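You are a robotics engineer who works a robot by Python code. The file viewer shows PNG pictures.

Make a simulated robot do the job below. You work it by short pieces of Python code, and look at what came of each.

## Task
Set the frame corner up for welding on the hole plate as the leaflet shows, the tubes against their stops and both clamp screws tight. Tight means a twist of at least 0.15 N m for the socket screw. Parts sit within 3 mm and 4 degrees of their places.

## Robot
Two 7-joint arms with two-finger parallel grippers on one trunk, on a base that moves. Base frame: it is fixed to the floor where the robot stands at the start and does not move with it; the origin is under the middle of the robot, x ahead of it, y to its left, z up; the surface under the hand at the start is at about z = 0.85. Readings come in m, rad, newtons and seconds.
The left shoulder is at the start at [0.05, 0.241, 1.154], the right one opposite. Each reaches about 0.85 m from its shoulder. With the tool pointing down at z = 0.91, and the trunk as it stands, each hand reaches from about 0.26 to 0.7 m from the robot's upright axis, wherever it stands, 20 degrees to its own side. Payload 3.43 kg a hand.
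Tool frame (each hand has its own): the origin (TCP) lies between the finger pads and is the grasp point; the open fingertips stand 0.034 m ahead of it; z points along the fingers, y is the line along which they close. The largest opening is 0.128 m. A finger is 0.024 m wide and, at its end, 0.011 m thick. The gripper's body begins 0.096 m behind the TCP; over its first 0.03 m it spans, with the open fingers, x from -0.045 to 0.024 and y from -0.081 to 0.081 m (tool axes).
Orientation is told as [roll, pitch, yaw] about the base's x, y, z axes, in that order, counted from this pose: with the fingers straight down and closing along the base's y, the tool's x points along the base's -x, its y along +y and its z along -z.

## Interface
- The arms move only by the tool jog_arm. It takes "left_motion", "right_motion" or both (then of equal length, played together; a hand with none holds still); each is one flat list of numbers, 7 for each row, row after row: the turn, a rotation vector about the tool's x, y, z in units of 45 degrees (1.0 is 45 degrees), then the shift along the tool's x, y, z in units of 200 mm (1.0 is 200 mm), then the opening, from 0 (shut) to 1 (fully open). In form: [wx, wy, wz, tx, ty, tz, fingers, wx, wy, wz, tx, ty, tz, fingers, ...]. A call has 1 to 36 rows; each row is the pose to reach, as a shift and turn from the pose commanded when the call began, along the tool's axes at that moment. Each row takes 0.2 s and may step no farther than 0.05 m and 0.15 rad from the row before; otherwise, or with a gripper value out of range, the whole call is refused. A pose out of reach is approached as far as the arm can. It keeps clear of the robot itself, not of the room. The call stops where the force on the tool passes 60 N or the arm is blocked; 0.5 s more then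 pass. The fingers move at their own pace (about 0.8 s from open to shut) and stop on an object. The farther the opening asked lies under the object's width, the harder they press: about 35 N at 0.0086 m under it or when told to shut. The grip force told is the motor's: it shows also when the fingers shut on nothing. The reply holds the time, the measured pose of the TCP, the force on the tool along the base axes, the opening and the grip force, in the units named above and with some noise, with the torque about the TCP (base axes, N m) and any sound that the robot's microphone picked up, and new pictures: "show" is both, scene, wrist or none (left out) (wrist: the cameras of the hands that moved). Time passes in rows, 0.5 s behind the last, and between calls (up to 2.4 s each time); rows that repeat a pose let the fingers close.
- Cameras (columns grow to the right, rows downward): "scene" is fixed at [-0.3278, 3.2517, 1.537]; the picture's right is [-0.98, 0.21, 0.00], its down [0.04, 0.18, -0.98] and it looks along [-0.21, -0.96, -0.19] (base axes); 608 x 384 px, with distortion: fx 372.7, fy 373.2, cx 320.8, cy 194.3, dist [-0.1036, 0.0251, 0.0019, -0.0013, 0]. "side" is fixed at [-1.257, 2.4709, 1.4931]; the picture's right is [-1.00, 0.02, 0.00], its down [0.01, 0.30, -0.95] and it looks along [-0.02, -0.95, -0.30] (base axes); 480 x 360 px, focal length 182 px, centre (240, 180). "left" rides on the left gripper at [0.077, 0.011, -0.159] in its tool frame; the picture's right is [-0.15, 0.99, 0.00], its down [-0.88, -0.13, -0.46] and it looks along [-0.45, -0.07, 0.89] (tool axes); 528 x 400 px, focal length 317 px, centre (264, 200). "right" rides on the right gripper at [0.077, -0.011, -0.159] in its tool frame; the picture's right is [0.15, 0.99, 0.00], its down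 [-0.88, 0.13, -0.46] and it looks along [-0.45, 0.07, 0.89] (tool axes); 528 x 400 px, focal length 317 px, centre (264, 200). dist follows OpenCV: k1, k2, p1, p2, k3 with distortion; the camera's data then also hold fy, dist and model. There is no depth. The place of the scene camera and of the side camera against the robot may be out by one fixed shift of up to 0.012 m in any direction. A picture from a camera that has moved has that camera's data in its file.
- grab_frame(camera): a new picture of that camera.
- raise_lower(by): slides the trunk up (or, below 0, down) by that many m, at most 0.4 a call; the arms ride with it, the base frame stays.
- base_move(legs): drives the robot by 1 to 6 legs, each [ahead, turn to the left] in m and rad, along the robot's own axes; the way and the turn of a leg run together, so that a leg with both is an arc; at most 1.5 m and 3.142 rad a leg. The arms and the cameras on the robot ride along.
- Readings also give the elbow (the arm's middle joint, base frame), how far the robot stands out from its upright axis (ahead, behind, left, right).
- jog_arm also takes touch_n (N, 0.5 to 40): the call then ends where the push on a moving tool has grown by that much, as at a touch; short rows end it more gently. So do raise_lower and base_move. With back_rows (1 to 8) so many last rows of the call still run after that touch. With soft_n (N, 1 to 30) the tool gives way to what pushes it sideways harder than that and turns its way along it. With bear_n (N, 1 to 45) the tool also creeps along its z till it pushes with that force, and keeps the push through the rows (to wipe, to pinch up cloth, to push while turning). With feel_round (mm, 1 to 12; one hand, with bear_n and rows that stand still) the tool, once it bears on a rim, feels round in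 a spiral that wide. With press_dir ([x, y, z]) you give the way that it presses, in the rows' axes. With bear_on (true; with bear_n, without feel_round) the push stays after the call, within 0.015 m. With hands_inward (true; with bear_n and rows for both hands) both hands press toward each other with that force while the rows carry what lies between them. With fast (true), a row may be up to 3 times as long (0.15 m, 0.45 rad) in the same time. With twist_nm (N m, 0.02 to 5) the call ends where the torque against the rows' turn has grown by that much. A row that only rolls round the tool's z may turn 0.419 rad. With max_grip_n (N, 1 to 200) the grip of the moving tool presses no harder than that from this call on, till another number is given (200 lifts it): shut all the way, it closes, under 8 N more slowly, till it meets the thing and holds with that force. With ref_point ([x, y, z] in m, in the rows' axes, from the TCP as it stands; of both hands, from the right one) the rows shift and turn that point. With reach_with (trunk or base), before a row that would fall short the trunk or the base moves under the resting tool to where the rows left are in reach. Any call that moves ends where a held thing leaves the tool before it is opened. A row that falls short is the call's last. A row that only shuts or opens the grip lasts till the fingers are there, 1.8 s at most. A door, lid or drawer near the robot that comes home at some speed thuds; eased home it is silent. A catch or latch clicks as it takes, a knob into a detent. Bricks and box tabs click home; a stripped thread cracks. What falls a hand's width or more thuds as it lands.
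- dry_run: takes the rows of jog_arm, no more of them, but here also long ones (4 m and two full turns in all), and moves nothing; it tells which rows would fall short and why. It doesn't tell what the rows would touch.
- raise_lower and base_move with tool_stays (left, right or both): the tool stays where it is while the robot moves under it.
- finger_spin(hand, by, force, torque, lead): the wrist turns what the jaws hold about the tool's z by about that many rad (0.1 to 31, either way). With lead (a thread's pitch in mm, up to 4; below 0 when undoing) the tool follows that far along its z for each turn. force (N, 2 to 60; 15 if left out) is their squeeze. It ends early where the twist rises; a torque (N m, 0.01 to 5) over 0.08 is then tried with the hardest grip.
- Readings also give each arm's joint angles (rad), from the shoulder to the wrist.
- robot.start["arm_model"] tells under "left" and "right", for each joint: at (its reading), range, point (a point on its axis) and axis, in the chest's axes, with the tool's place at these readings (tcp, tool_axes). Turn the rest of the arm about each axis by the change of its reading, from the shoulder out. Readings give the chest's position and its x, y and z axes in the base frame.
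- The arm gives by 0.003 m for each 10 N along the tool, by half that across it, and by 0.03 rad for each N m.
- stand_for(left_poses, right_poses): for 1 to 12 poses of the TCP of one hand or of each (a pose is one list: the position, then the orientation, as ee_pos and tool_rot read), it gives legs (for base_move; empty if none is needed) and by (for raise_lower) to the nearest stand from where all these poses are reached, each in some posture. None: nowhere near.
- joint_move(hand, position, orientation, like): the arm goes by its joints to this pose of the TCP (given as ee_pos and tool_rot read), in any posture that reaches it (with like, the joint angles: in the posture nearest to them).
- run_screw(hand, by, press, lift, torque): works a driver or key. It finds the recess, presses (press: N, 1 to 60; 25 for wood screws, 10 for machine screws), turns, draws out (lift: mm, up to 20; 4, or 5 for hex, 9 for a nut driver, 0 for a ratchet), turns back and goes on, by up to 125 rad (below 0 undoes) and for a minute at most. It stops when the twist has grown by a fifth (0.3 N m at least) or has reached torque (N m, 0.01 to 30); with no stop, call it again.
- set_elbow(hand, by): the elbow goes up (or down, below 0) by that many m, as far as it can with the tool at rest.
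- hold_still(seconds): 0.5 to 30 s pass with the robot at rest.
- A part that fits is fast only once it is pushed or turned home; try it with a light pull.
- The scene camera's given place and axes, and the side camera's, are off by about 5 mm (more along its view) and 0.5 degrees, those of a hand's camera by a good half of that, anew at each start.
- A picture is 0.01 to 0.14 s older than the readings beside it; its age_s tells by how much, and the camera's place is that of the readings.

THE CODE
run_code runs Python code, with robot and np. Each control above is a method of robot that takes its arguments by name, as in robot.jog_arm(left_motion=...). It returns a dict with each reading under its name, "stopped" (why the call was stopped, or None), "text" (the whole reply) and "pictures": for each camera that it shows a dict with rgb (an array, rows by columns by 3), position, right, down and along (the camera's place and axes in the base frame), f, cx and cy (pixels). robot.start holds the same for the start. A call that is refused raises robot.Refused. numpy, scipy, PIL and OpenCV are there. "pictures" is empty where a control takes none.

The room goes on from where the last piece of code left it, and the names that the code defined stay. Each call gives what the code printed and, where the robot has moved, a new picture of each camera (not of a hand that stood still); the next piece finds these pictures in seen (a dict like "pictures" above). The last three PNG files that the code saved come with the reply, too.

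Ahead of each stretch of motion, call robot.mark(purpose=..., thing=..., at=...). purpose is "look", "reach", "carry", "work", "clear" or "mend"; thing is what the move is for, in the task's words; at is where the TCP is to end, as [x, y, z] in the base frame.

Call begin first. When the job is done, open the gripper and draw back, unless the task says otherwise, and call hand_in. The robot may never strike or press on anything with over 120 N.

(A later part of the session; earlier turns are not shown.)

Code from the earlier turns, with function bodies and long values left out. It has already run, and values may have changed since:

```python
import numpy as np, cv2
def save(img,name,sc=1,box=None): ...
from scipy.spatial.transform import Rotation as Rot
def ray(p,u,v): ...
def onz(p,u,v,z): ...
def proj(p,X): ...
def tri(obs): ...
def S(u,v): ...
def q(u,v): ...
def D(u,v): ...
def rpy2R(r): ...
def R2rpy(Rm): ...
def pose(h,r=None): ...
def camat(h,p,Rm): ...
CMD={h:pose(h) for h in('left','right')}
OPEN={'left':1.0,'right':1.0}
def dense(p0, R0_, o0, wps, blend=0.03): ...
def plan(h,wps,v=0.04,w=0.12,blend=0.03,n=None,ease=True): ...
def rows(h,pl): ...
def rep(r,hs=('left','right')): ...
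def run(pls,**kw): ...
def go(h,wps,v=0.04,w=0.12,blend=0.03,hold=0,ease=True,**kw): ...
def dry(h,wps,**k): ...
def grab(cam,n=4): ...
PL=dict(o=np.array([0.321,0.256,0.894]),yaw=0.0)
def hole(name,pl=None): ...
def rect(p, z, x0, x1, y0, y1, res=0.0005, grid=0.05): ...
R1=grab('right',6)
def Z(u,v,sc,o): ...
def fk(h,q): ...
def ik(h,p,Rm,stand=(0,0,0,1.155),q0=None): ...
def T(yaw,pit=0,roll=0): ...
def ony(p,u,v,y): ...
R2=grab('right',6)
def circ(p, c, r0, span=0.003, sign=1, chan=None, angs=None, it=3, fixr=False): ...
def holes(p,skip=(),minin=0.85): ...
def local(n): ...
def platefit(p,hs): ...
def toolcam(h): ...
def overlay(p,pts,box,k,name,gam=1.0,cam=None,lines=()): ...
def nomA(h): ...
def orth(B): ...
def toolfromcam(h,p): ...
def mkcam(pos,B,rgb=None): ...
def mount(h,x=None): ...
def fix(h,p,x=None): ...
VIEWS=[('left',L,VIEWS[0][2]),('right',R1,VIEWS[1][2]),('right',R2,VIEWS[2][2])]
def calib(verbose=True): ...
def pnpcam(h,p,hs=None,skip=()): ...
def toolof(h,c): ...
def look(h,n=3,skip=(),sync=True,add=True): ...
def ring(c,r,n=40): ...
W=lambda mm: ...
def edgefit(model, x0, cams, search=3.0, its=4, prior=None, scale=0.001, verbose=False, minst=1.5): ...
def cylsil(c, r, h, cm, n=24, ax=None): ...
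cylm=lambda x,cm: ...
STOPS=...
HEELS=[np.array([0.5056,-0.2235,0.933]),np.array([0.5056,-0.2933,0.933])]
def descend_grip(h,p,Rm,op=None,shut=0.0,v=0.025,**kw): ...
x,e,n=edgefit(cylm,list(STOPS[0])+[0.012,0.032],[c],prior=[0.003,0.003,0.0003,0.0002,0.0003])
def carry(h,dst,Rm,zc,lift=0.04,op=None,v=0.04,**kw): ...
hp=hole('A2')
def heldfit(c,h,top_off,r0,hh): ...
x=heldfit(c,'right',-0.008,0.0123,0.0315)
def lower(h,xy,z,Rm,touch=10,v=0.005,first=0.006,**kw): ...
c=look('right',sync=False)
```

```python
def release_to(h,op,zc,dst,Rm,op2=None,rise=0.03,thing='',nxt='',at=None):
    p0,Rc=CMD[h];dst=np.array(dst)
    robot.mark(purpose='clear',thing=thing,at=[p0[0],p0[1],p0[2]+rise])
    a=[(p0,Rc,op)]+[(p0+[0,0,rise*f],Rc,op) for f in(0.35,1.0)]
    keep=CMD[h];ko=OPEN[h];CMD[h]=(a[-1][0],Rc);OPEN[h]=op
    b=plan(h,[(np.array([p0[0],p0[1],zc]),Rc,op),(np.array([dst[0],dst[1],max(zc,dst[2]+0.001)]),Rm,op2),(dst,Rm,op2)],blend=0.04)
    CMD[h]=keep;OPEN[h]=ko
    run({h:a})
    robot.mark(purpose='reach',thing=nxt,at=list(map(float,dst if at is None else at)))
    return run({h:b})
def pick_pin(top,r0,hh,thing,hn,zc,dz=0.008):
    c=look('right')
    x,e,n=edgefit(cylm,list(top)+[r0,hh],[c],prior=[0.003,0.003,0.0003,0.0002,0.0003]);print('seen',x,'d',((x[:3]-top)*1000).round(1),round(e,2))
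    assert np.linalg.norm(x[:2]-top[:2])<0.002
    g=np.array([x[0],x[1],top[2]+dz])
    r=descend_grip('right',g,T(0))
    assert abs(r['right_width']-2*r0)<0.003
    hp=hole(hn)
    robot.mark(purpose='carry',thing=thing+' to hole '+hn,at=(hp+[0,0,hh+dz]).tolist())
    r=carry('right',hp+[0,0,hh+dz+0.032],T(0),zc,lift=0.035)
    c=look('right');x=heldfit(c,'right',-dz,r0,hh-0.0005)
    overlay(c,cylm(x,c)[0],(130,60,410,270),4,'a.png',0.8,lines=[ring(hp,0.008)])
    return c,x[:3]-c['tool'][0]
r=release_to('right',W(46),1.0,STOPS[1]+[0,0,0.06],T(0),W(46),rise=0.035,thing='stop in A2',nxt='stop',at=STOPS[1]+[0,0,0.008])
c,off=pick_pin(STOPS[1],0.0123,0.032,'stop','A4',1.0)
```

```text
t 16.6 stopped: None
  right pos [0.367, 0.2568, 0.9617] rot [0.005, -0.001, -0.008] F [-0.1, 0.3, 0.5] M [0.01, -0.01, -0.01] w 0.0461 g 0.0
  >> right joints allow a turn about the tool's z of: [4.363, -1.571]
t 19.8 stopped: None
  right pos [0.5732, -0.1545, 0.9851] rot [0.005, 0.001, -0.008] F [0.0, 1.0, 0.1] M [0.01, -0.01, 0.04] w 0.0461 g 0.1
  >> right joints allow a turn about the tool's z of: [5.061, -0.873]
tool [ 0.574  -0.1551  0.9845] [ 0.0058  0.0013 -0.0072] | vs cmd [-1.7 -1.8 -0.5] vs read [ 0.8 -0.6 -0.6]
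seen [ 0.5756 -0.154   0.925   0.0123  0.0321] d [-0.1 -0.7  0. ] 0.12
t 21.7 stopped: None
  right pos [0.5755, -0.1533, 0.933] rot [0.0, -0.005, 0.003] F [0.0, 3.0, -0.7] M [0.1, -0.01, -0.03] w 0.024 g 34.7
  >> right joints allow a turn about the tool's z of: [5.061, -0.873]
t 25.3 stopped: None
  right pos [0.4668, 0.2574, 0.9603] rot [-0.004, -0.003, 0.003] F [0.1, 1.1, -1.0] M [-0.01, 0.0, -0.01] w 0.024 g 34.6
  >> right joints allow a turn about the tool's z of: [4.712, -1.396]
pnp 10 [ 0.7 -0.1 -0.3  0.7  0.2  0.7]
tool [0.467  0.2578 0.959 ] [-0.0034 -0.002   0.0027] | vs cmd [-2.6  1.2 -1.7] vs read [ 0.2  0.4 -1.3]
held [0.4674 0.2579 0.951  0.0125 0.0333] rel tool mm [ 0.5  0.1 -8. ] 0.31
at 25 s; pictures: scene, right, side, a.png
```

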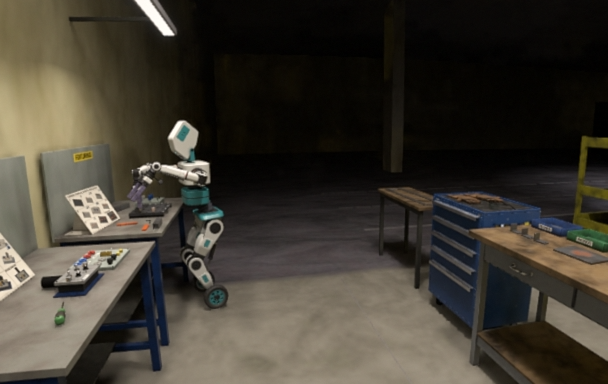

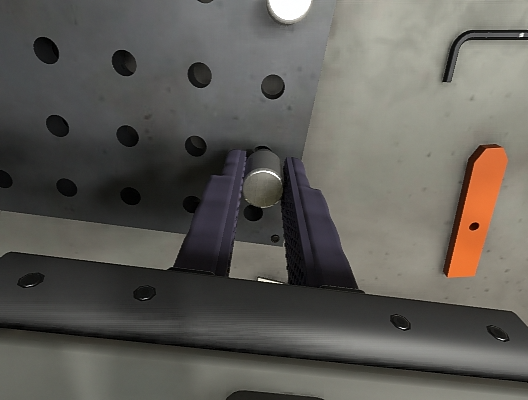

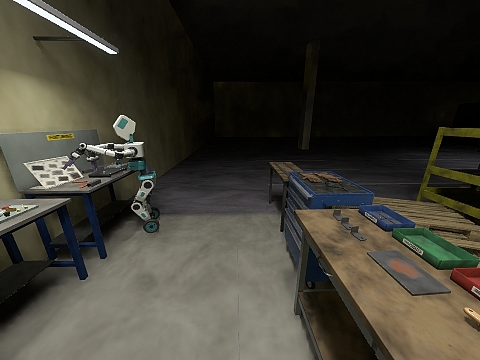

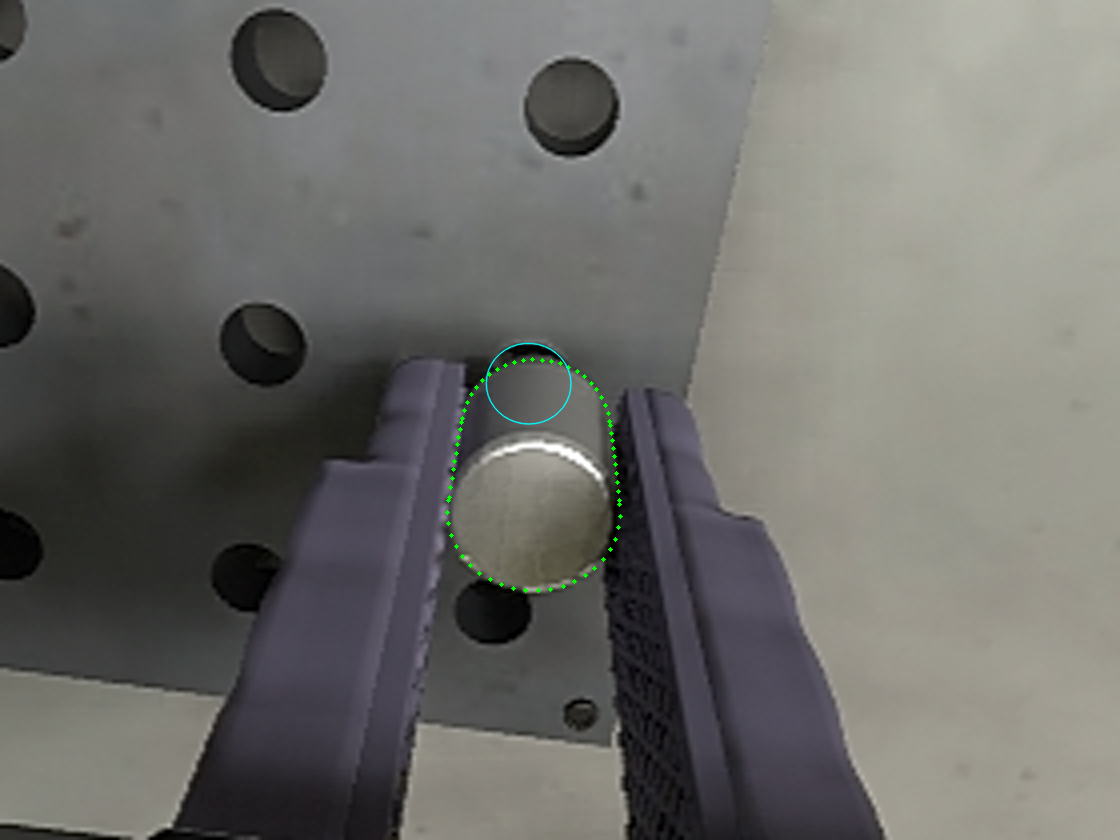

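```python
RA4=c
def look(h,n=3,skip=(),sync=True,add=True):
    g=grab(h,n);c=fix(h,g);hs=holes(c,skip)
    if len(hs)>=5:
        c,d,hs=pnpcam(h,g,hs)
        if add: VIEWS.append((h,g,hs))
        print('pnp',len(hs),(d*1000).round(1))
    a,Rm=toolof(h,c)
    print('tool',a,R2rpy(Rm),'| vs cmd',((a-CMD[h][0])*1000).round(1),(Rot.from_matrix(Rm@CMD[h][1].T).as_rotvec()*1000).round(1),'vs read',((a-pose(h)[0])*1000).round(1))
    if sync:
        e=Rot.from_matrix(Rm@CMD[h][1].T).as_rotvec()
        CMD[h]=(a,Rot.from_rotvec(e*(1 if np.linalg.norm(e)>0.015 else 0.25)).as_matrix()@CMD[h][1])
    c['tool']=(a,Rm);c['raw']=g
    return c
CMD['right']=(CMD['right'][0],T(0))
def seat(hn,off,hh,r0,dz=0.008):
    hp=hole(hn);zs=hp[2]+hh+dz
    r=lower('right',hp[:2]-off[:2],zs-0.0035,T(0))
    c=look('right',sync=False)
    overlay(c,[],(130,60,410,270),3,'b.png',0.8,lines=[ring(hp,r0),ring(hp+[0,0,hh],r0)])
    print('height over seat mm',(c['tool'][0][2]-zs)*1000)
    return c['tool'][0][2]-zs<0.001
ok=seat('A4',np.array([0.0005,0]),0.032,0.0123)
```

```text
t 27.0 stopped: None
  right pos [0.4691, 0.2565, 0.9276] rot [-0.002, -0.009, 0.005] F [0.7, 1.8, 4.3] M [0.01, -0.02, 0.03] w 0.024 g 34.9
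  >> right joints allow a turn about the tool's z of: [4.712, -1.396]
pnp 9 [1.9 0.3 0.5 0.7 0.9 0.5]
tool [0.4698 0.2564 0.9263] [-0.0008 -0.0048  0.0035] | vs cmd [ 0.8 -0.2  1.1] [-0.7 -4.8  3.5] vs read [ 0.7 -0.1 -1.3]
height over seat mm -2.3879932319558206
at 27 s; pictures: scene, right, side, b.png
```

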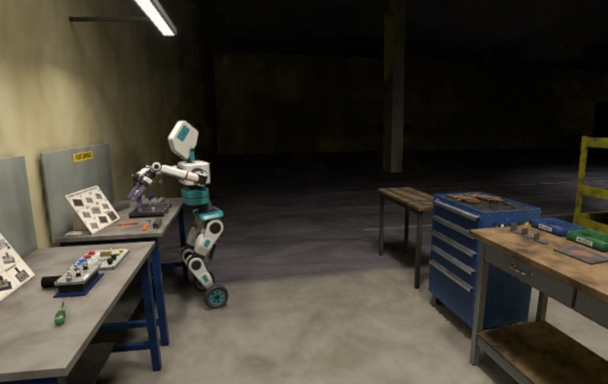

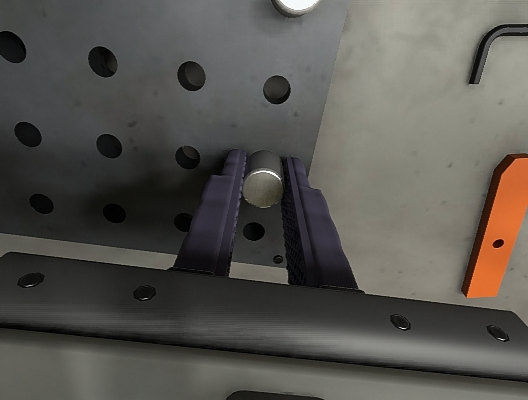

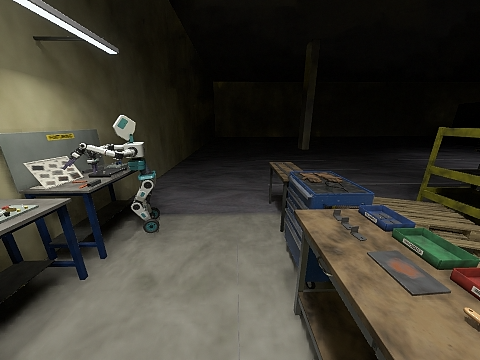

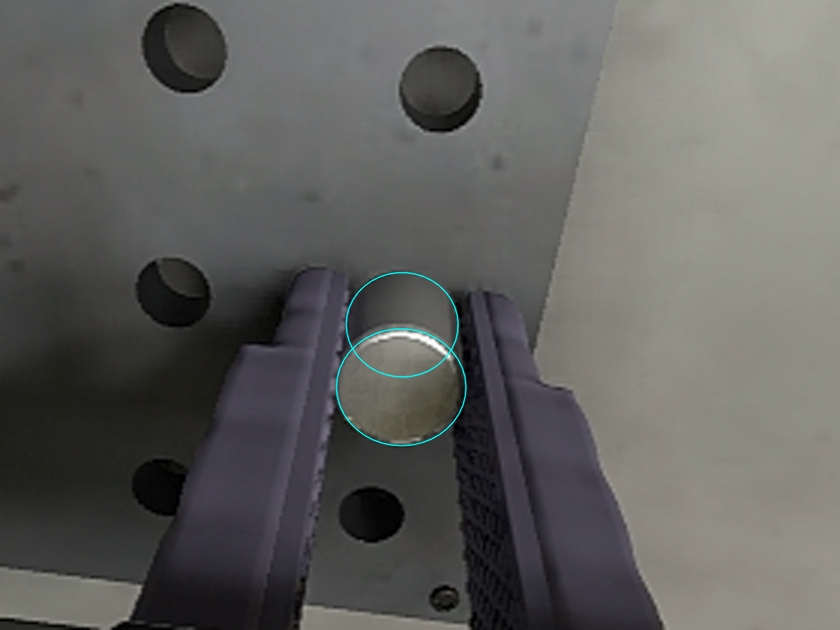

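```python
r=release_to('right',W(46),1.0,STOPS[2]+[0,0,0.06],T(0),W(46),rise=0.035,thing='stop in A4',nxt='stop',at=STOPS[2]+[0,0,0.008])
c,off=pick_pin(STOPS[2],0.0123,0.032,'stop','B5',1.005)
RB5=c
assert np.linalg.norm(off[:2])<0.003
ok=seat('B5',off*[1,0.5,1],0.032,0.0123)
```

```text
t 28.9 stopped: None
  right pos [0.4694, 0.2557, 0.9599] rot [0.0, -0.009, 0.005] F [-0.2, -0.3, -0.1] M [-0.01, -0.03, -0.02] w 0.0463 g 0.0
  >> right joints allow a turn about the tool's z of: [4.712, -1.222]
t 32.3 stopped: None
  right pos [0.5758, -0.2225, 0.9875] rot [0.0, -0.009, 0.005] F [-0.5, 0.6, -0.1] M [-0.04, -0.03, 0.02] w 0.0463 g 0.0
  >> right joints allow a turn about the tool's z of: [5.236, -0.698]
tool [ 0.5753 -0.224   0.9869] [-0.0014 -0.0063  0.0045] | vs cmd [-0.4 -0.7  1.9] [-1.3 -6.3  4.5] vs read [-0.5 -1.5 -0.6]
seen [ 0.5757 -0.225   0.925   0.0122  0.0337] d [ 0.  -1.7 -0. ] 0.22
t 34.3 stopped: None
  right pos [0.5765, -0.2232, 0.9321] rot [0.003, -0.006, 0.005] F [-0.2, 4.5, 0.4] M [0.11, -0.04, -0.03] w 0.024 g 35.2
  >> right joints allow a turn about the tool's z of: [5.236, -0.698]
t 38.0 stopped: None
  right pos [0.5232, 0.209, 0.9603] rot [0.0, -0.006, 0.003] F [0.5, -0.4, -1.1] M [0.01, -0.01, 0.02] w 0.024 g 35.1
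  >> right joints allow a turn about the tool's z of: [5.061, -1.222]
pnp 8 [ 1.   1.4  0.5  2.3  0.5 -0.5]
tool [0.5227 0.2081 0.9597] [-0.0008 -0.0069  0.0044] | vs cmd [ 3.   1.4 -1. ] [-0.8 -6.9  4.4] vs read [-0.5 -0.9 -0.6]
held [0.5222 0.2081 0.9517 0.0124 0.0326] rel tool mm [-0.5  0.1 -8. ] 0.3
t 39.7 stopped: stopped in row 6 (right hand): the force on the tool changed by as much as was asked; the commanded pose now lies on the row's line, as far along as the tool got
  right pos [0.5172, 0.2048, 0.9446] rot [0.0, 0.002, 0.005] F [0.0, 0.2, 0.3] M [0.0, 0.03, -0.03] w 0.024 g 35.3
  >> right joints allow a turn about the tool's z of: [4.712, -1.222] | stopped in row 6 (right hand): the force on the tool changed by as much as was asked; the commanded pose now lies on the row's line, as far along as the tool got
pnp 8 [ 1.   0.3 -0.4 -0.5  1.  -0.7]
tool [0.5185 0.2053 0.9448] [0.0002 0.0048 0.0035] | vs cmd [1.3 0.5 0.2] [ 0.2  2.8 -1.5] vs read [1.3 0.5 0.2]
height over seat mm 16.122825209007875
at 40 s; pictures: scene, right, side, a.png, b.png
```

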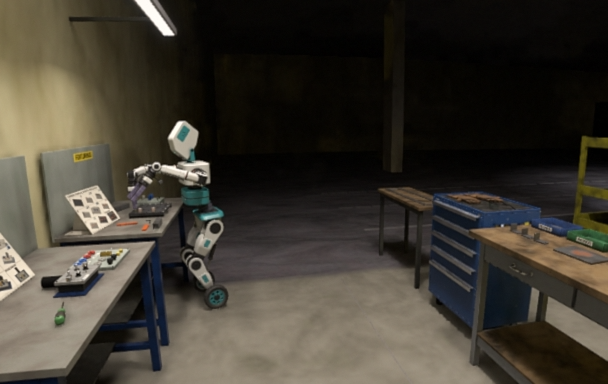

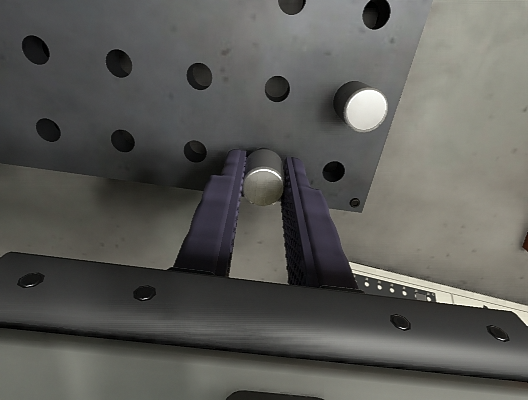

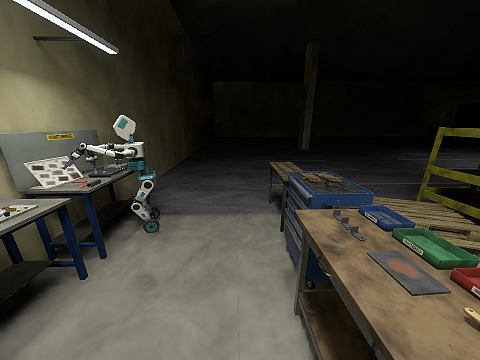

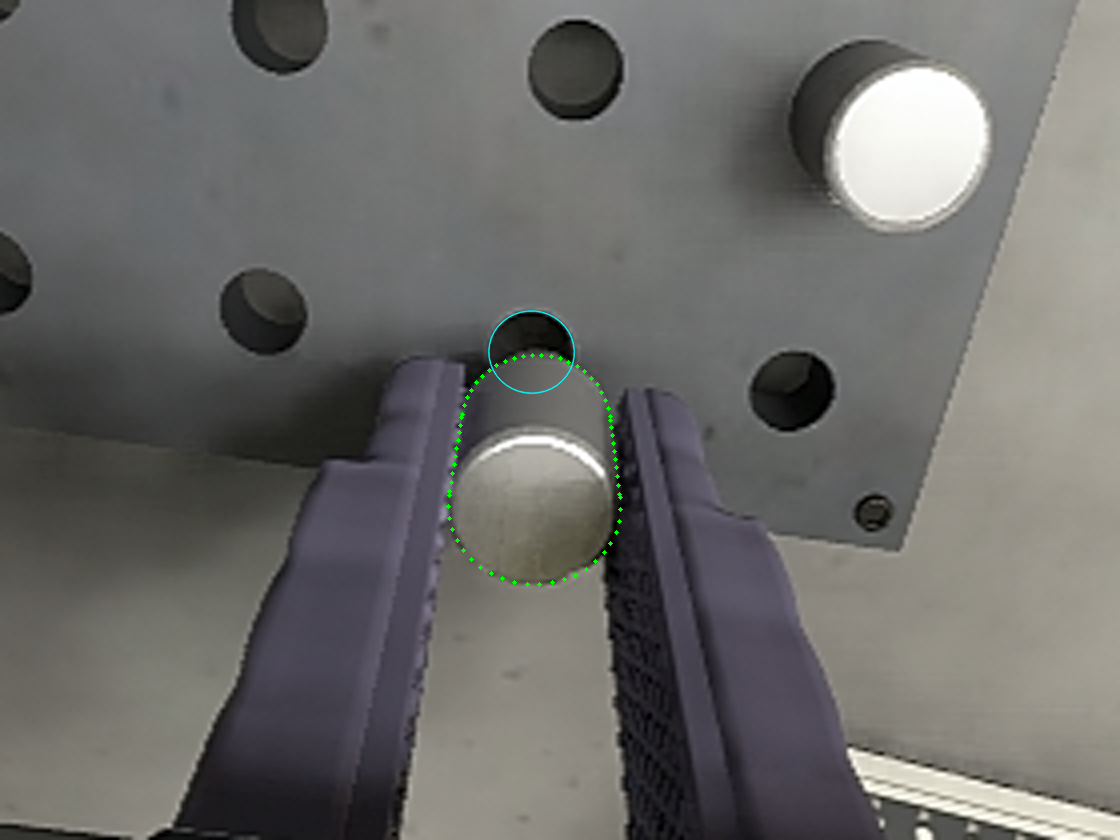

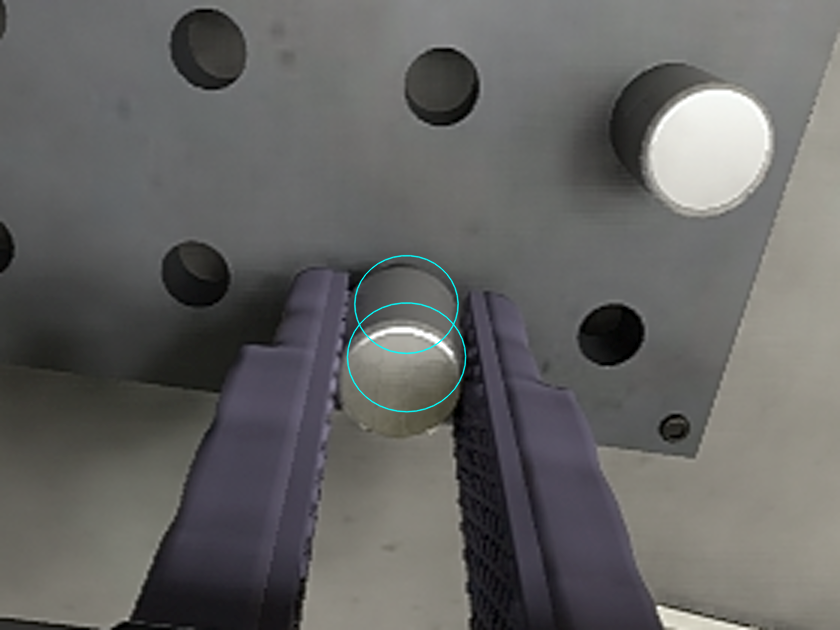

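```python
a=c['tool'][0] if False else None
c=look('right',add=False)
hp=hole('B5');p0,Rc=CMD['right'];xy=hp[:2]+[0.0005,0]
pl=[(np.array([xy[0],xy[1],p0[2]+0.001]),Rc,0)]*2+[(np.array([xy[0],xy[1],z]),Rc,0) for z in np.linspace(p0[2]-0.002,0.9252,5)]
r=run({'right':pl},touch_n=10)
c=look('right',sync=False)
overlay(c,[],(130,60,410,270),3,'b.png',0.8,lines=[ring(hp,0.0123),ring(hp+[0,0,0.032],0.0123)])
```

```text
pnp 8 [ 1.   0.3 -0.3 -0.5  1.  -0.8]
tool [0.5185 0.2053 0.9448] [0.0001 0.0048 0.0035] | vs cmd [1.3 0.5 0.2] [ 0.1  2.8 -1.5] vs read [1.3 0.5 0.2]
t 41.4 stopped: None
  right pos [0.5186, 0.2059, 0.9277] rot [0.005, -0.003, 0.003] F [3.4, 2.1, 3.4] M [0.06, -0.12, 0.0] w 0.024 g 35.0
  >> right joints allow a turn about the tool's z of: [4.712, -1.222]
pnp 7 [ 1.1  1.6  0.8  0.  -0.2 -1.8]
tool [0.521  0.2065 0.9265] [ 0.0046 -0.0023  0.0039] | vs cmd [ 0.8 -0.2  1.3] [ 4.6 -4.9 -0.8] vs read [ 2.4  0.6 -1.2]
at 41 s; pictures: scene, right, side, b.png
```

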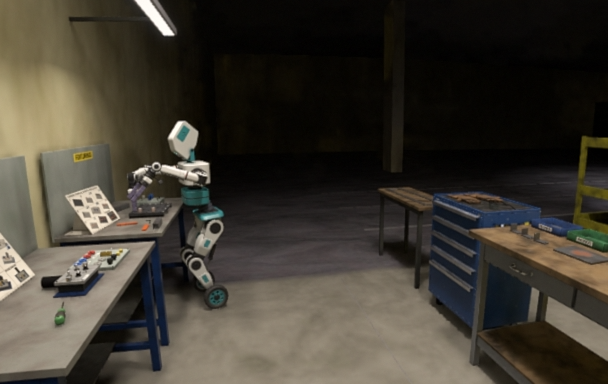

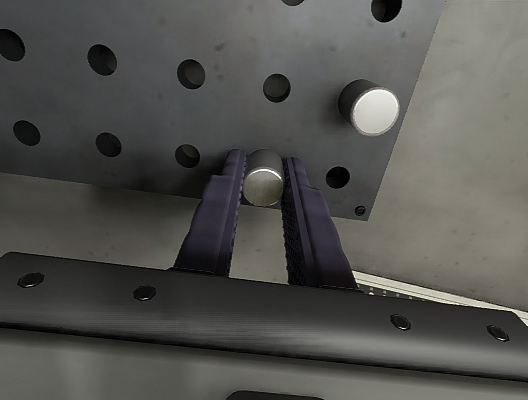

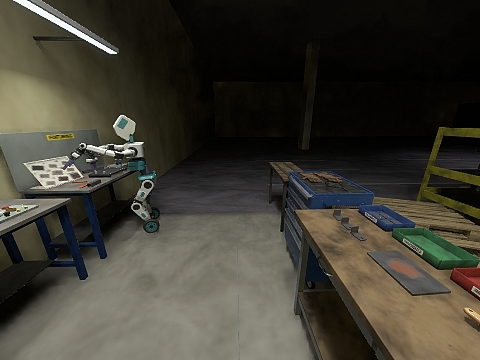

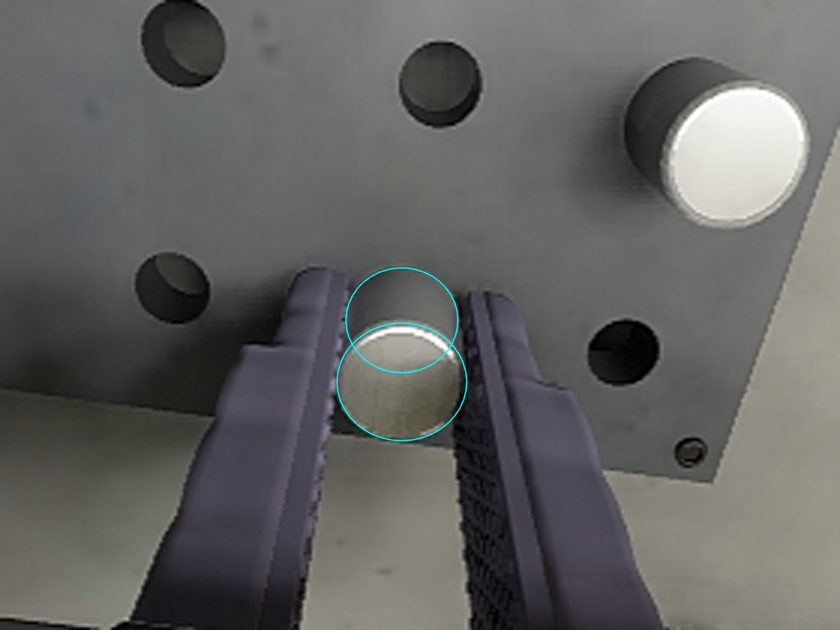

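```python
old=dict(PL);calib()
def rebase(X): return Rot.from_euler('z',PL['yaw']-old['yaw']).apply(np.array(X)-old['o'])+PL['o']
STOPS=[rebase(x) for x in STOPS];HEELS=[rebase(x) for x in HEELS];print(STOPS,HEELS)
CMD['right']=(rebase(CMD['right'][0]),CMD['right'][1])
HOV=0.024
def pick_pin(top,r0,hh,thing,hn,zc,dz=0.008):
    c=look('right')
    x,e,n=edgefit(cylm,list(top)+[r0,hh],[c],prior=[0.003,0.003,0.0003,0.0002,0.0003]);print('seen',x,'d',((x[:3]-top)*1000).round(1),round(e,2))
    assert np.linalg.norm(x[:2]-top[:2])<0.0025
    g=np.array([x[0],x[1]+0.0003,top[2]+dz])
    r=descend_grip('right',g,T(0))
    assert abs(r['right_width']-2*r0)<0.003
    hp=hole(hn)
    robot.mark(purpose='carry',thing=thing+' to hole '+hn,at=(hp+[0,0,hh+dz]).tolist())
    r=carry('right',hp+[0,0,hh+dz+HOV],T(0),zc,lift=0.03)
    c=look('right');x=heldfit(c,'right',-dz+0.001,r0,hh-0.0005)
    overlay(c,cylm(x,c)[0],(130,60,410,270),3,'a.png',0.8,lines=[ring(hp,0.008)])
    return c,x[:3]-c['tool'][0]
def seat(hn,off,hh,r0,dz=0.008):
    hp=hole(hn);zs=hp[2]+hh+dz
    p0,Rc=CMD['right'];xy=hp[:2]-off[:2]
    pl=[(np.array([xy[0],xy[1],p0[2]-d]),Rc,0) for d in(0.001,0.003)]+[(np.array([xy[0],xy[1],z]),Rc,0) for z in np.linspace(p0[2]-0.007,zs-0.004,6)]
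    r=run({'right':pl},touch_n=10)
    c=look('right',sync=False)
    overlay(c,[],(130,60,410,270),3,'b.png',0.8,lines=[ring(hp,r0),ring(hp+[0,0,hh],r0)])
    print('height over seat mm',(c['tool'][0][2]-zs)*1000)
    return c['tool'][0][2]-zs<0.001
```

```text
CAL {'left': array([ 0.0024,  0.0001,  0.003 , -0.003 ,  0.0026,  0.0015]), 'right': array([ 0.0001,  0.0005,  0.0014,  0.0026, -0.0014, -0.0038])} 
PL {'o': array([0.319 , 0.2561, 0.8883]), 'yaw': np.float64(0.0021774845560969267)} tip [0.0114 0.0646 0.0336] 
view resid
 [[ 0.4  0.4  0.3  0.  -0.1  0. ]
 [ 0.7  0.1  0.3  0.5  0.1  0.4]
 [ 0.3  0.2 -0.2 -0.2  0.2 -0.6]
 [-0.2  0.2 -0.   0.3  1.1  0.1]
 [-0.   0.3 -0.5  1.  -0.1 -0.9]
 [ 0.6  0.2  0.2 -0.1 -0.6 -1.1]
 [ 0.   0.2  0.5 -0.5  0.1 -0.5]
 [-1.1 -0.2 -0.3 -0.3 -0.3 -0.4]
 [-0.2 -1.5 -0.2 -1.4 -0.1  0.7]
 [-0.1  0.1  0.5  0.2 -0.3  0.7]
 [-0.4 -1.2 -0.6  0.2  0.1  1.8]]
[array([ 0.505 , -0.1537,  0.9246]), array([ 0.5752, -0.1535,  0.9246]), array([ 0.5752, -0.2235,  0.9246]), array([ 0.5753, -0.2936,  0.9246])] [array([ 0.5051, -0.2237,  0.9326]), array([ 0.5051, -0.2935,  0.9326])]
at 41 s; pictures: none, as the robot has not moved
```

```python
CMD['right']=(CMD['right'][0],T(0.003,-0.002,0.001))
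r=release_to('right',W(46),1.0,STOPS[3]+[0,0,0.06],T(0),W(46),rise=0.035,thing='stop in B5',nxt='stop',at=STOPS[3]+[0,0,0.008])
c,off=pick_pin(STOPS[3],0.0123,0.032,'stop','F5',1.005)
RF5=c
assert np.linalg.norm(off[:2])<0.003
ok=seat('F5',off*[1,0.5,1],0.032,0.0123)
```

```text
t 43.3 stopped: None
  right pos [0.5203, 0.2079, 0.9615] rot [-0.002, -0.003, 0.004] F [0.3, 0.3, -0.8] M [0.0, -0.02, 0.0] w 0.0459 g 0.1
  >> right joints allow a turn about the tool's z of: [5.061, -1.222]
t 46.7 stopped: None
  right pos [0.5759, -0.2943, 0.9852] rot [0.0, 0.003, -0.004] F [0.2, 0.2, 0.1] M [-0.03, -0.02, -0.02] w 0.0459 g 0.1
  >> right joints allow a turn about the tool's z of: [5.411, -0.524]
tool [ 0.575  -0.2934  0.9845] [-0.0011  0.0051 -0.0006] | vs cmd [-0.3  0.2 -0.1] [-1.1  5.1 -0.6] vs read [-0.9  0.9 -0.7]
seen [ 0.5749 -0.2928  0.9246  0.0124  0.032 ] d [-0.5  0.8  0. ] 0.19
t 48.7 stopped: None
  right pos [0.5753, -0.2927, 0.9338] rot [-0.003, 0.0, -0.005] F [-0.9, -0.6, 0.1] M [0.01, 0.01, 0.01] w 0.0241 g 35.2
  >> right joints allow a turn about the tool's z of: [5.411, -0.524]
t 51.8 stopped: None
  right pos [0.5209, 0.0074, 0.9529] rot [-0.002, 0.0, -0.005] F [-0.4, 0.0, -1.2] M [0.02, 0.0, 0.01] w 0.0241 g 34.8
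  >> right joints allow a turn about the tool's z of: [4.712, -1.222]
pnp 9 [ 0.3  1.  -0.  -1.1 -0.3 -1.7]
tool [0.5199 0.0072 0.9516] [-0.0031  0.0012 -0.0052] | vs cmd [ 0.3  0.7 -0.7] [-3.1  1.2 -5.2] vs read [-1.  -0.2 -1.3]
held [0.5208 0.0066 0.9446 0.0117 0.0369] rel tool mm [ 0.9 -0.6 -7. ] 0.22
t 53.6 stopped: None
  right pos [0.519, 0.007, 0.9293] rot [-0.002, 0.0, -0.005] F [0.1, -0.5, 5.6] M [-0.02, 0.05, 0.02] w 0.0241 g 35.5
  >> right joints allow a turn about the tool's z of: [4.712, -1.222]
pnp 8 [-0.3 -0.3 -1.1  0.8  0.9  0.7]
tool [0.5188 0.0064 0.9282] [-0.0022  0.0004 -0.0041] | vs cmd [ 0.1 -0.4  4. ] [-1.4  0.1 -2.8] vs read [-0.2 -0.6 -1.1]
height over seat mm -0.032715593319299074
at 54 s; pictures: scene, right, side, a.png, b.png
```

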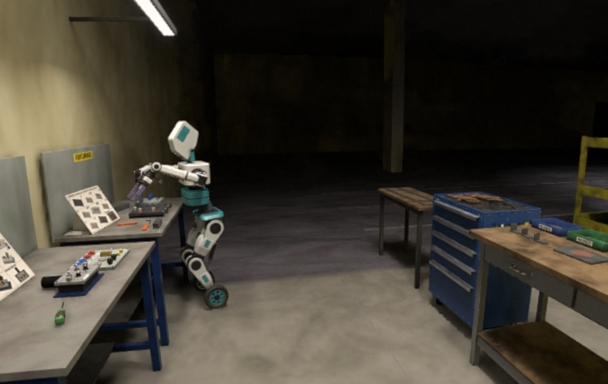

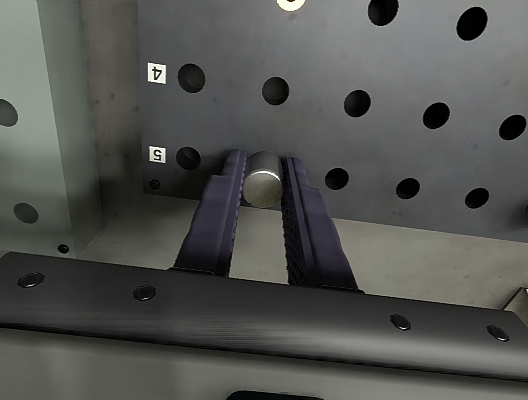

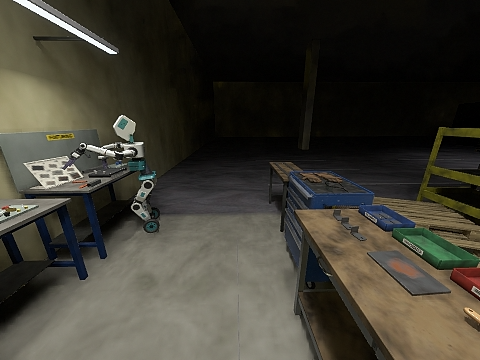

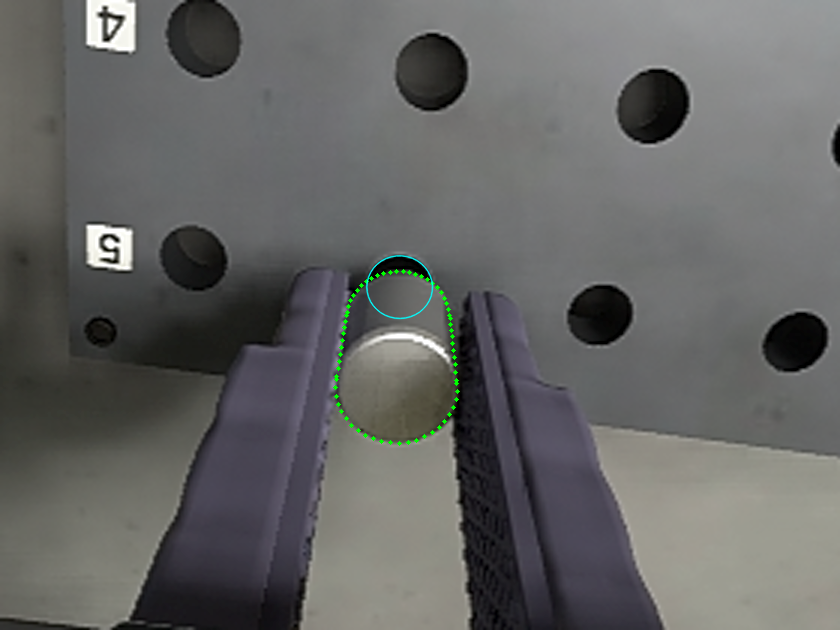

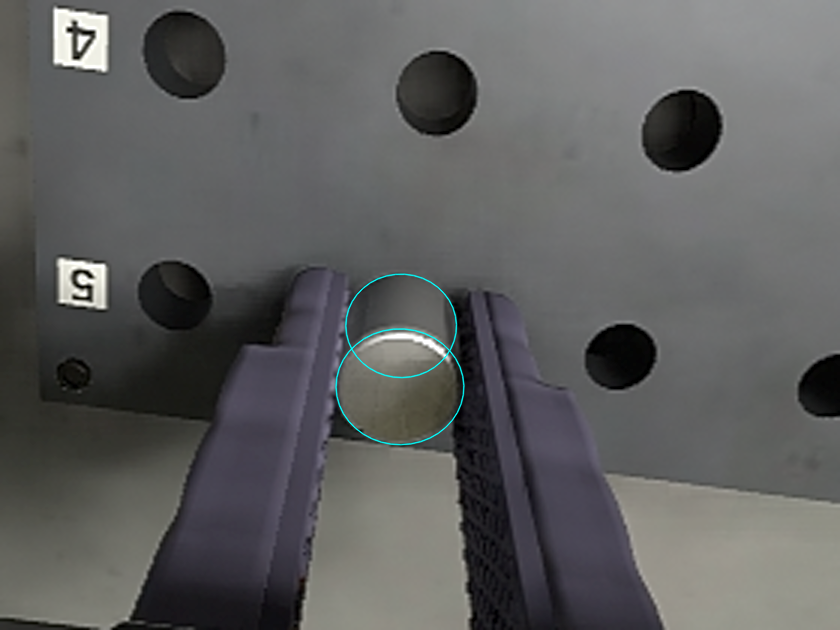

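```python
cR1=pnpcam('right',R1,VIEWS[1][2])[0];cR2=pnpcam('right',R2,VIEWS[2][2])[0]
save(np.vstack([rect(cR2,0.8483,0.62,0.86,-0.22,0.2,0.0004,0.02),rect(cR2,0.8883,0.62,0.86,-0.22,0.2,0.0004,0.02)]),'a.png')
save(np.vstack([rect(cR1,0.8483,0.62,0.78,-0.22,0.2,0.0004,0.02),rect(cR1,0.8883,0.62,0.78,-0.22,0.2,0.0004,0.02)]),'b.png')
```

```text
at 54 s; pictures: a.png, b.png
```

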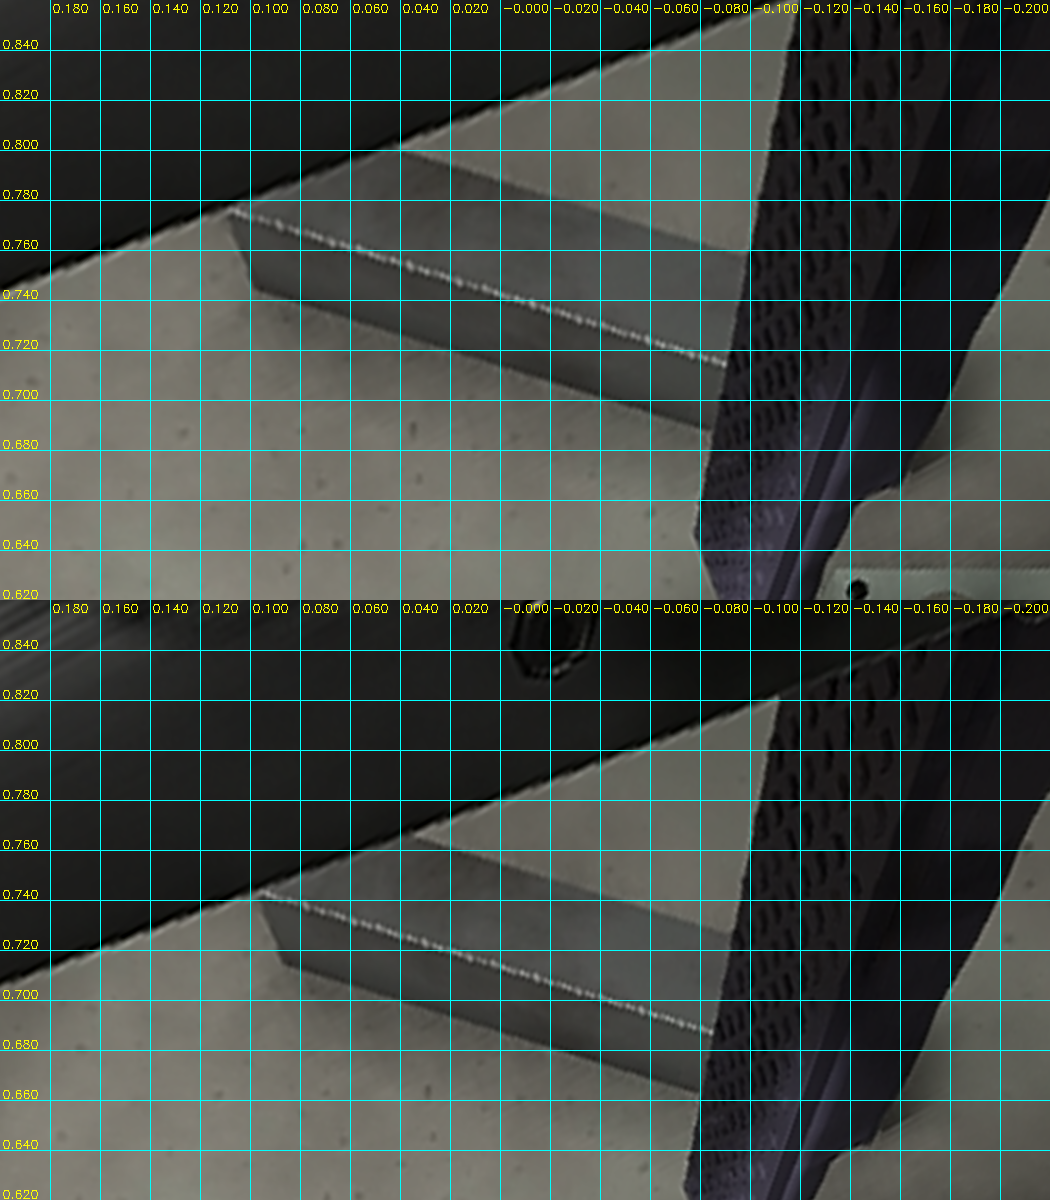

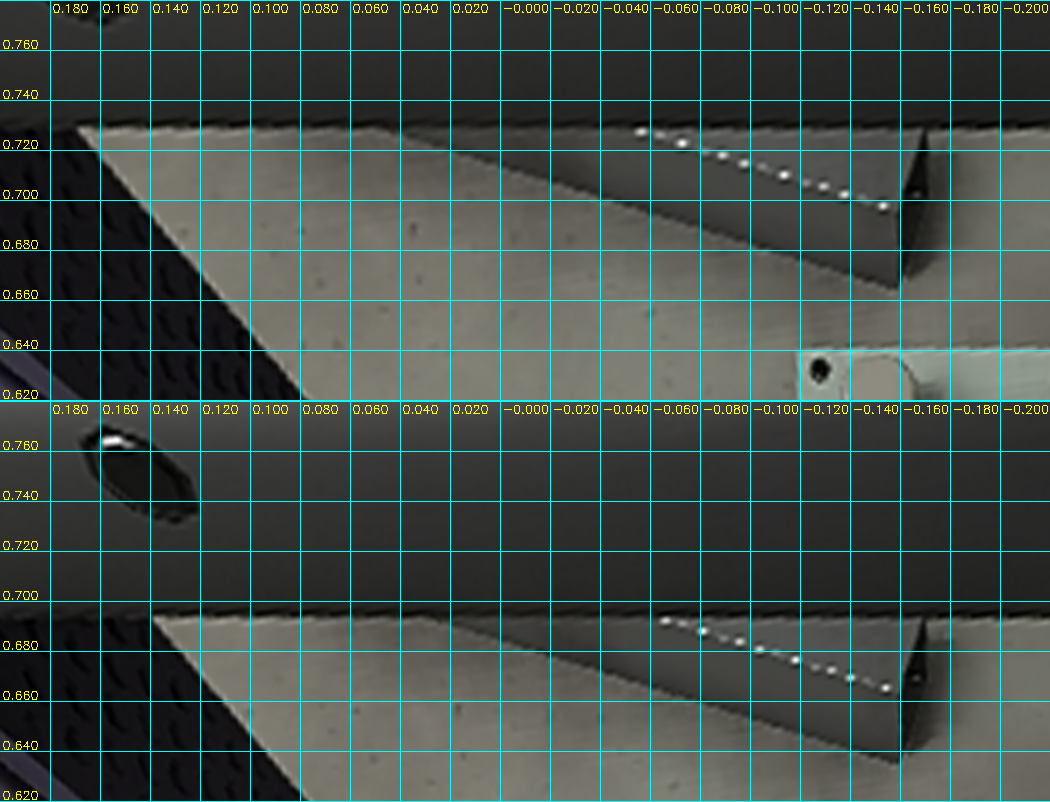

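```python
TC=np.array([0.7234,-0.0364,0.8883]);ty=-np.pi/2-0.30
p0=CMD['right'][0]
dry('right',[(np.array([p0[0],p0[1],1.0]),T(0),W(50)),(TC+[0,0,0.115],T(ty),W(70)),(TC+[0,0,0.10],T(ty),W(70)),(TC+[0,0,0.003],T(ty),W(70))])
```

```text
22 every row is in reach
at 54 s; pictures: scene, side
```

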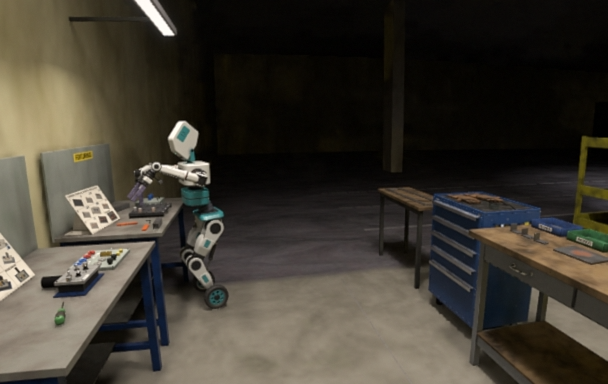

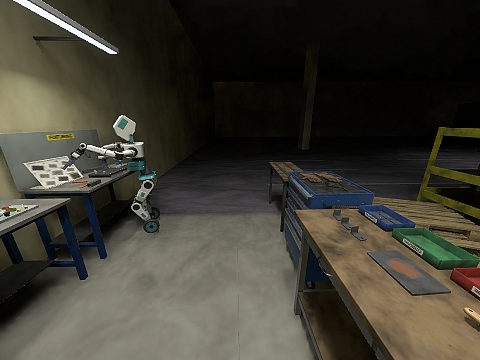

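```python
r=release_to('right',W(46),1.005,TC+[0,0,0.11],T(ty),W(72),rise=0.035,thing='stop in F5',nxt='long tube',at=TC+[0,0,0.003])
c=look('right');RT=c
def boxcorners(x,Ln,w=0.04,h=0.04):
    # x: cx,cy,ztop,angle of long axis
    u=np.array([np.cos(x[3]),np.sin(x[3]),0]);v=np.array([-u[1],u[0],0]);c_=np.array(x[:3])
    return [c_+a*Ln/2*u+b*w/2*v-np.array([0,0,k*h]) for k in(0,1) for a,b in((1,1),(1,-1),(-1,-1),(-1,1))]
def boxlines(x,Ln,w=0.04,h=0.04):
    C=boxcorners(x,Ln,w,h);return [np.array(C[:4]+C[:1]),np.array(C[4:]+C[4:5])]+[np.array([C[i],C[i+4]]) for i in range(4)]
xl=[*TC,np.pi/2-0.30]
overlay(c,[],(0,0,528,300),2.6,'a.png',0.8,lines=boxlines(xl,0.27))
```

```text
t 55.5 stopped: None
  right pos [0.5201, 0.0057, 0.9614] rot [-0.002, 0.002, -0.005] F [-0.1, -0.2, 0.4] M [0.0, 0.0, -0.03] w 0.0461 g 0.0
  >> right joints allow a turn about the tool's z of: [4.712, -1.222]
t 60.2 stopped: None
  right pos [0.7233, -0.0369, 1.0007] rot [0.002, -0.002, -1.874] F [0.4, 1.1, 0.7] M [0.0, -0.01, 0.0] w 0.0718 g 0.0
  >> right joints allow a turn about the tool's z of: [3.665, -2.269]
tool [ 0.7234 -0.0352  0.9995] [ 0.0015 -0.0017 -1.875 ] | vs cmd [0.  1.2 1.2] [-2.1 -0.9 -4.2] vs read [ 0.1  1.7 -1.2]
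at 60 s; pictures: scene, right, side, a.png
```

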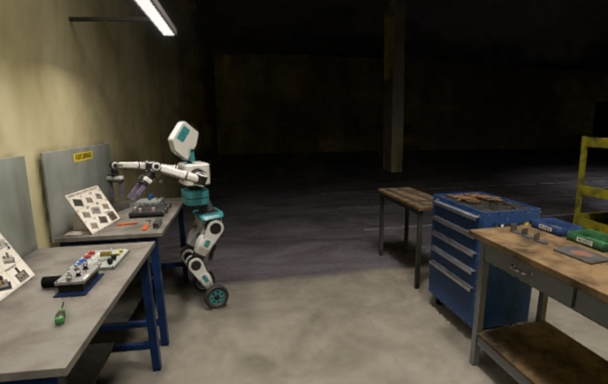

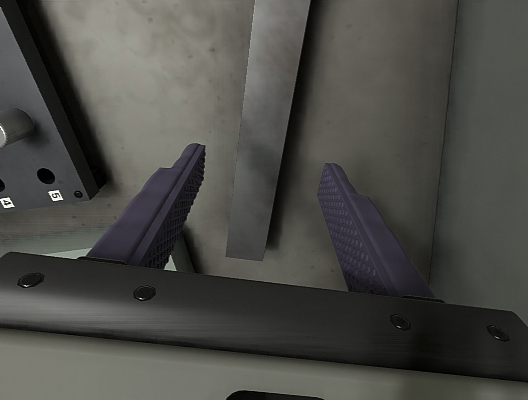

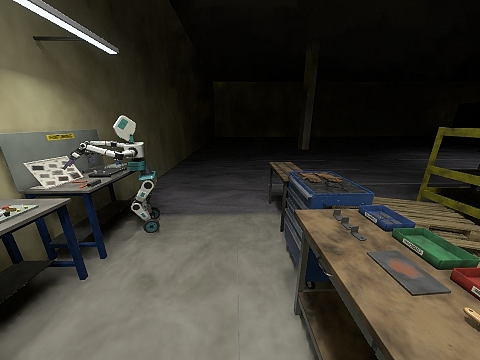

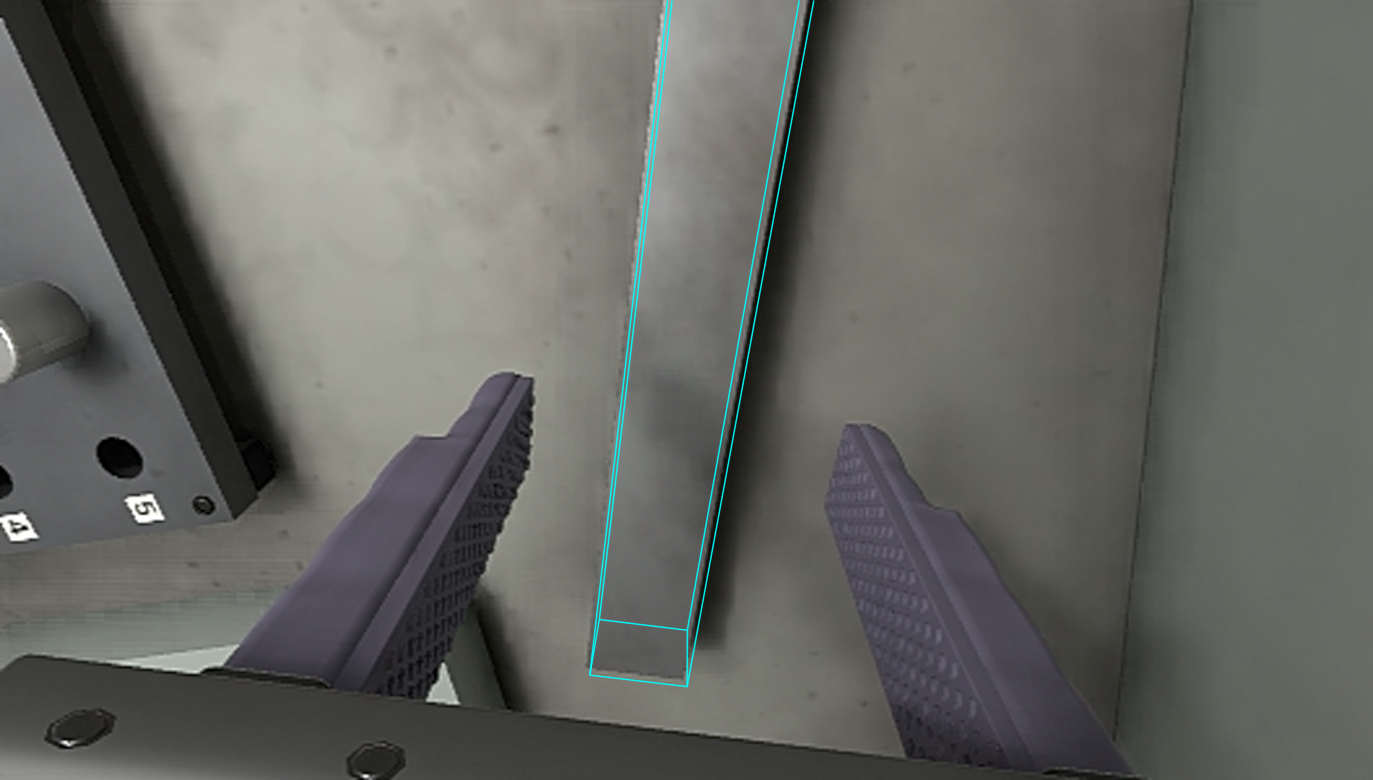

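```python
def seg(a,b,n,f0=0.05,f1=0.95):
    t=np.linspace(f0,f1,n)[:,None];return a+(b-a)*t,np.tile((b-a)/np.linalg.norm(b-a),(n,1))
def longm(x,cm):
    C=boxcorners(x[:4],x[4],x[5],x[6])  # 0,1: +y end (0 front(-x side),1 back) ; 2,3: -y end (2 back,3 front)
    if cm is RT: S_=[seg(C[3],C[0],30,0.03,0.8),seg(C[2],C[1],30,0.03,0.8),seg(C[2],C[3],14,0.1,0.9)]
    elif cm is cR2: S_=[seg(C[7],C[4],20,0.35,0.97),seg(C[2],C[1],14,0.35,0.75),seg(C[0],C[4],10,0.1,0.9)]
    else: S_=[seg(C[7],C[4],20,0.03,0.6),seg(C[3],C[7],8,0.1,0.9),seg(C[3],C[2],8,0.1,0.6)]
    return np.vstack([a for a,b in S_]),np.vstack([b for a,b in S_])
x,e,n=edgefit(longm,xl+[0.27,0.04,0.04],[RT,cR2,cR1],prior=[0.01,0.01,0.003,0.05,0.01,0.001,0.001],search=3.5);print(x,e,n)
XL=x
overlay(RT,longm(x,RT)[0],(180,100,360,280),4,'a.png',0.8)
overlay(cR2,longm(x,cR2)[0],(110,170,270,290),5,'b.png',0.8)
overlay(cR1,longm(x,cR1)[0],(210,230,370,300),6,'c.png',0.7)
```

```text
[ 0.7216 -0.0368  0.8894  1.2679  0.2696  0.0395  0.0395] 0.10864778931144459 159
at 60 s; pictures: a.png, b.png, c.png
```

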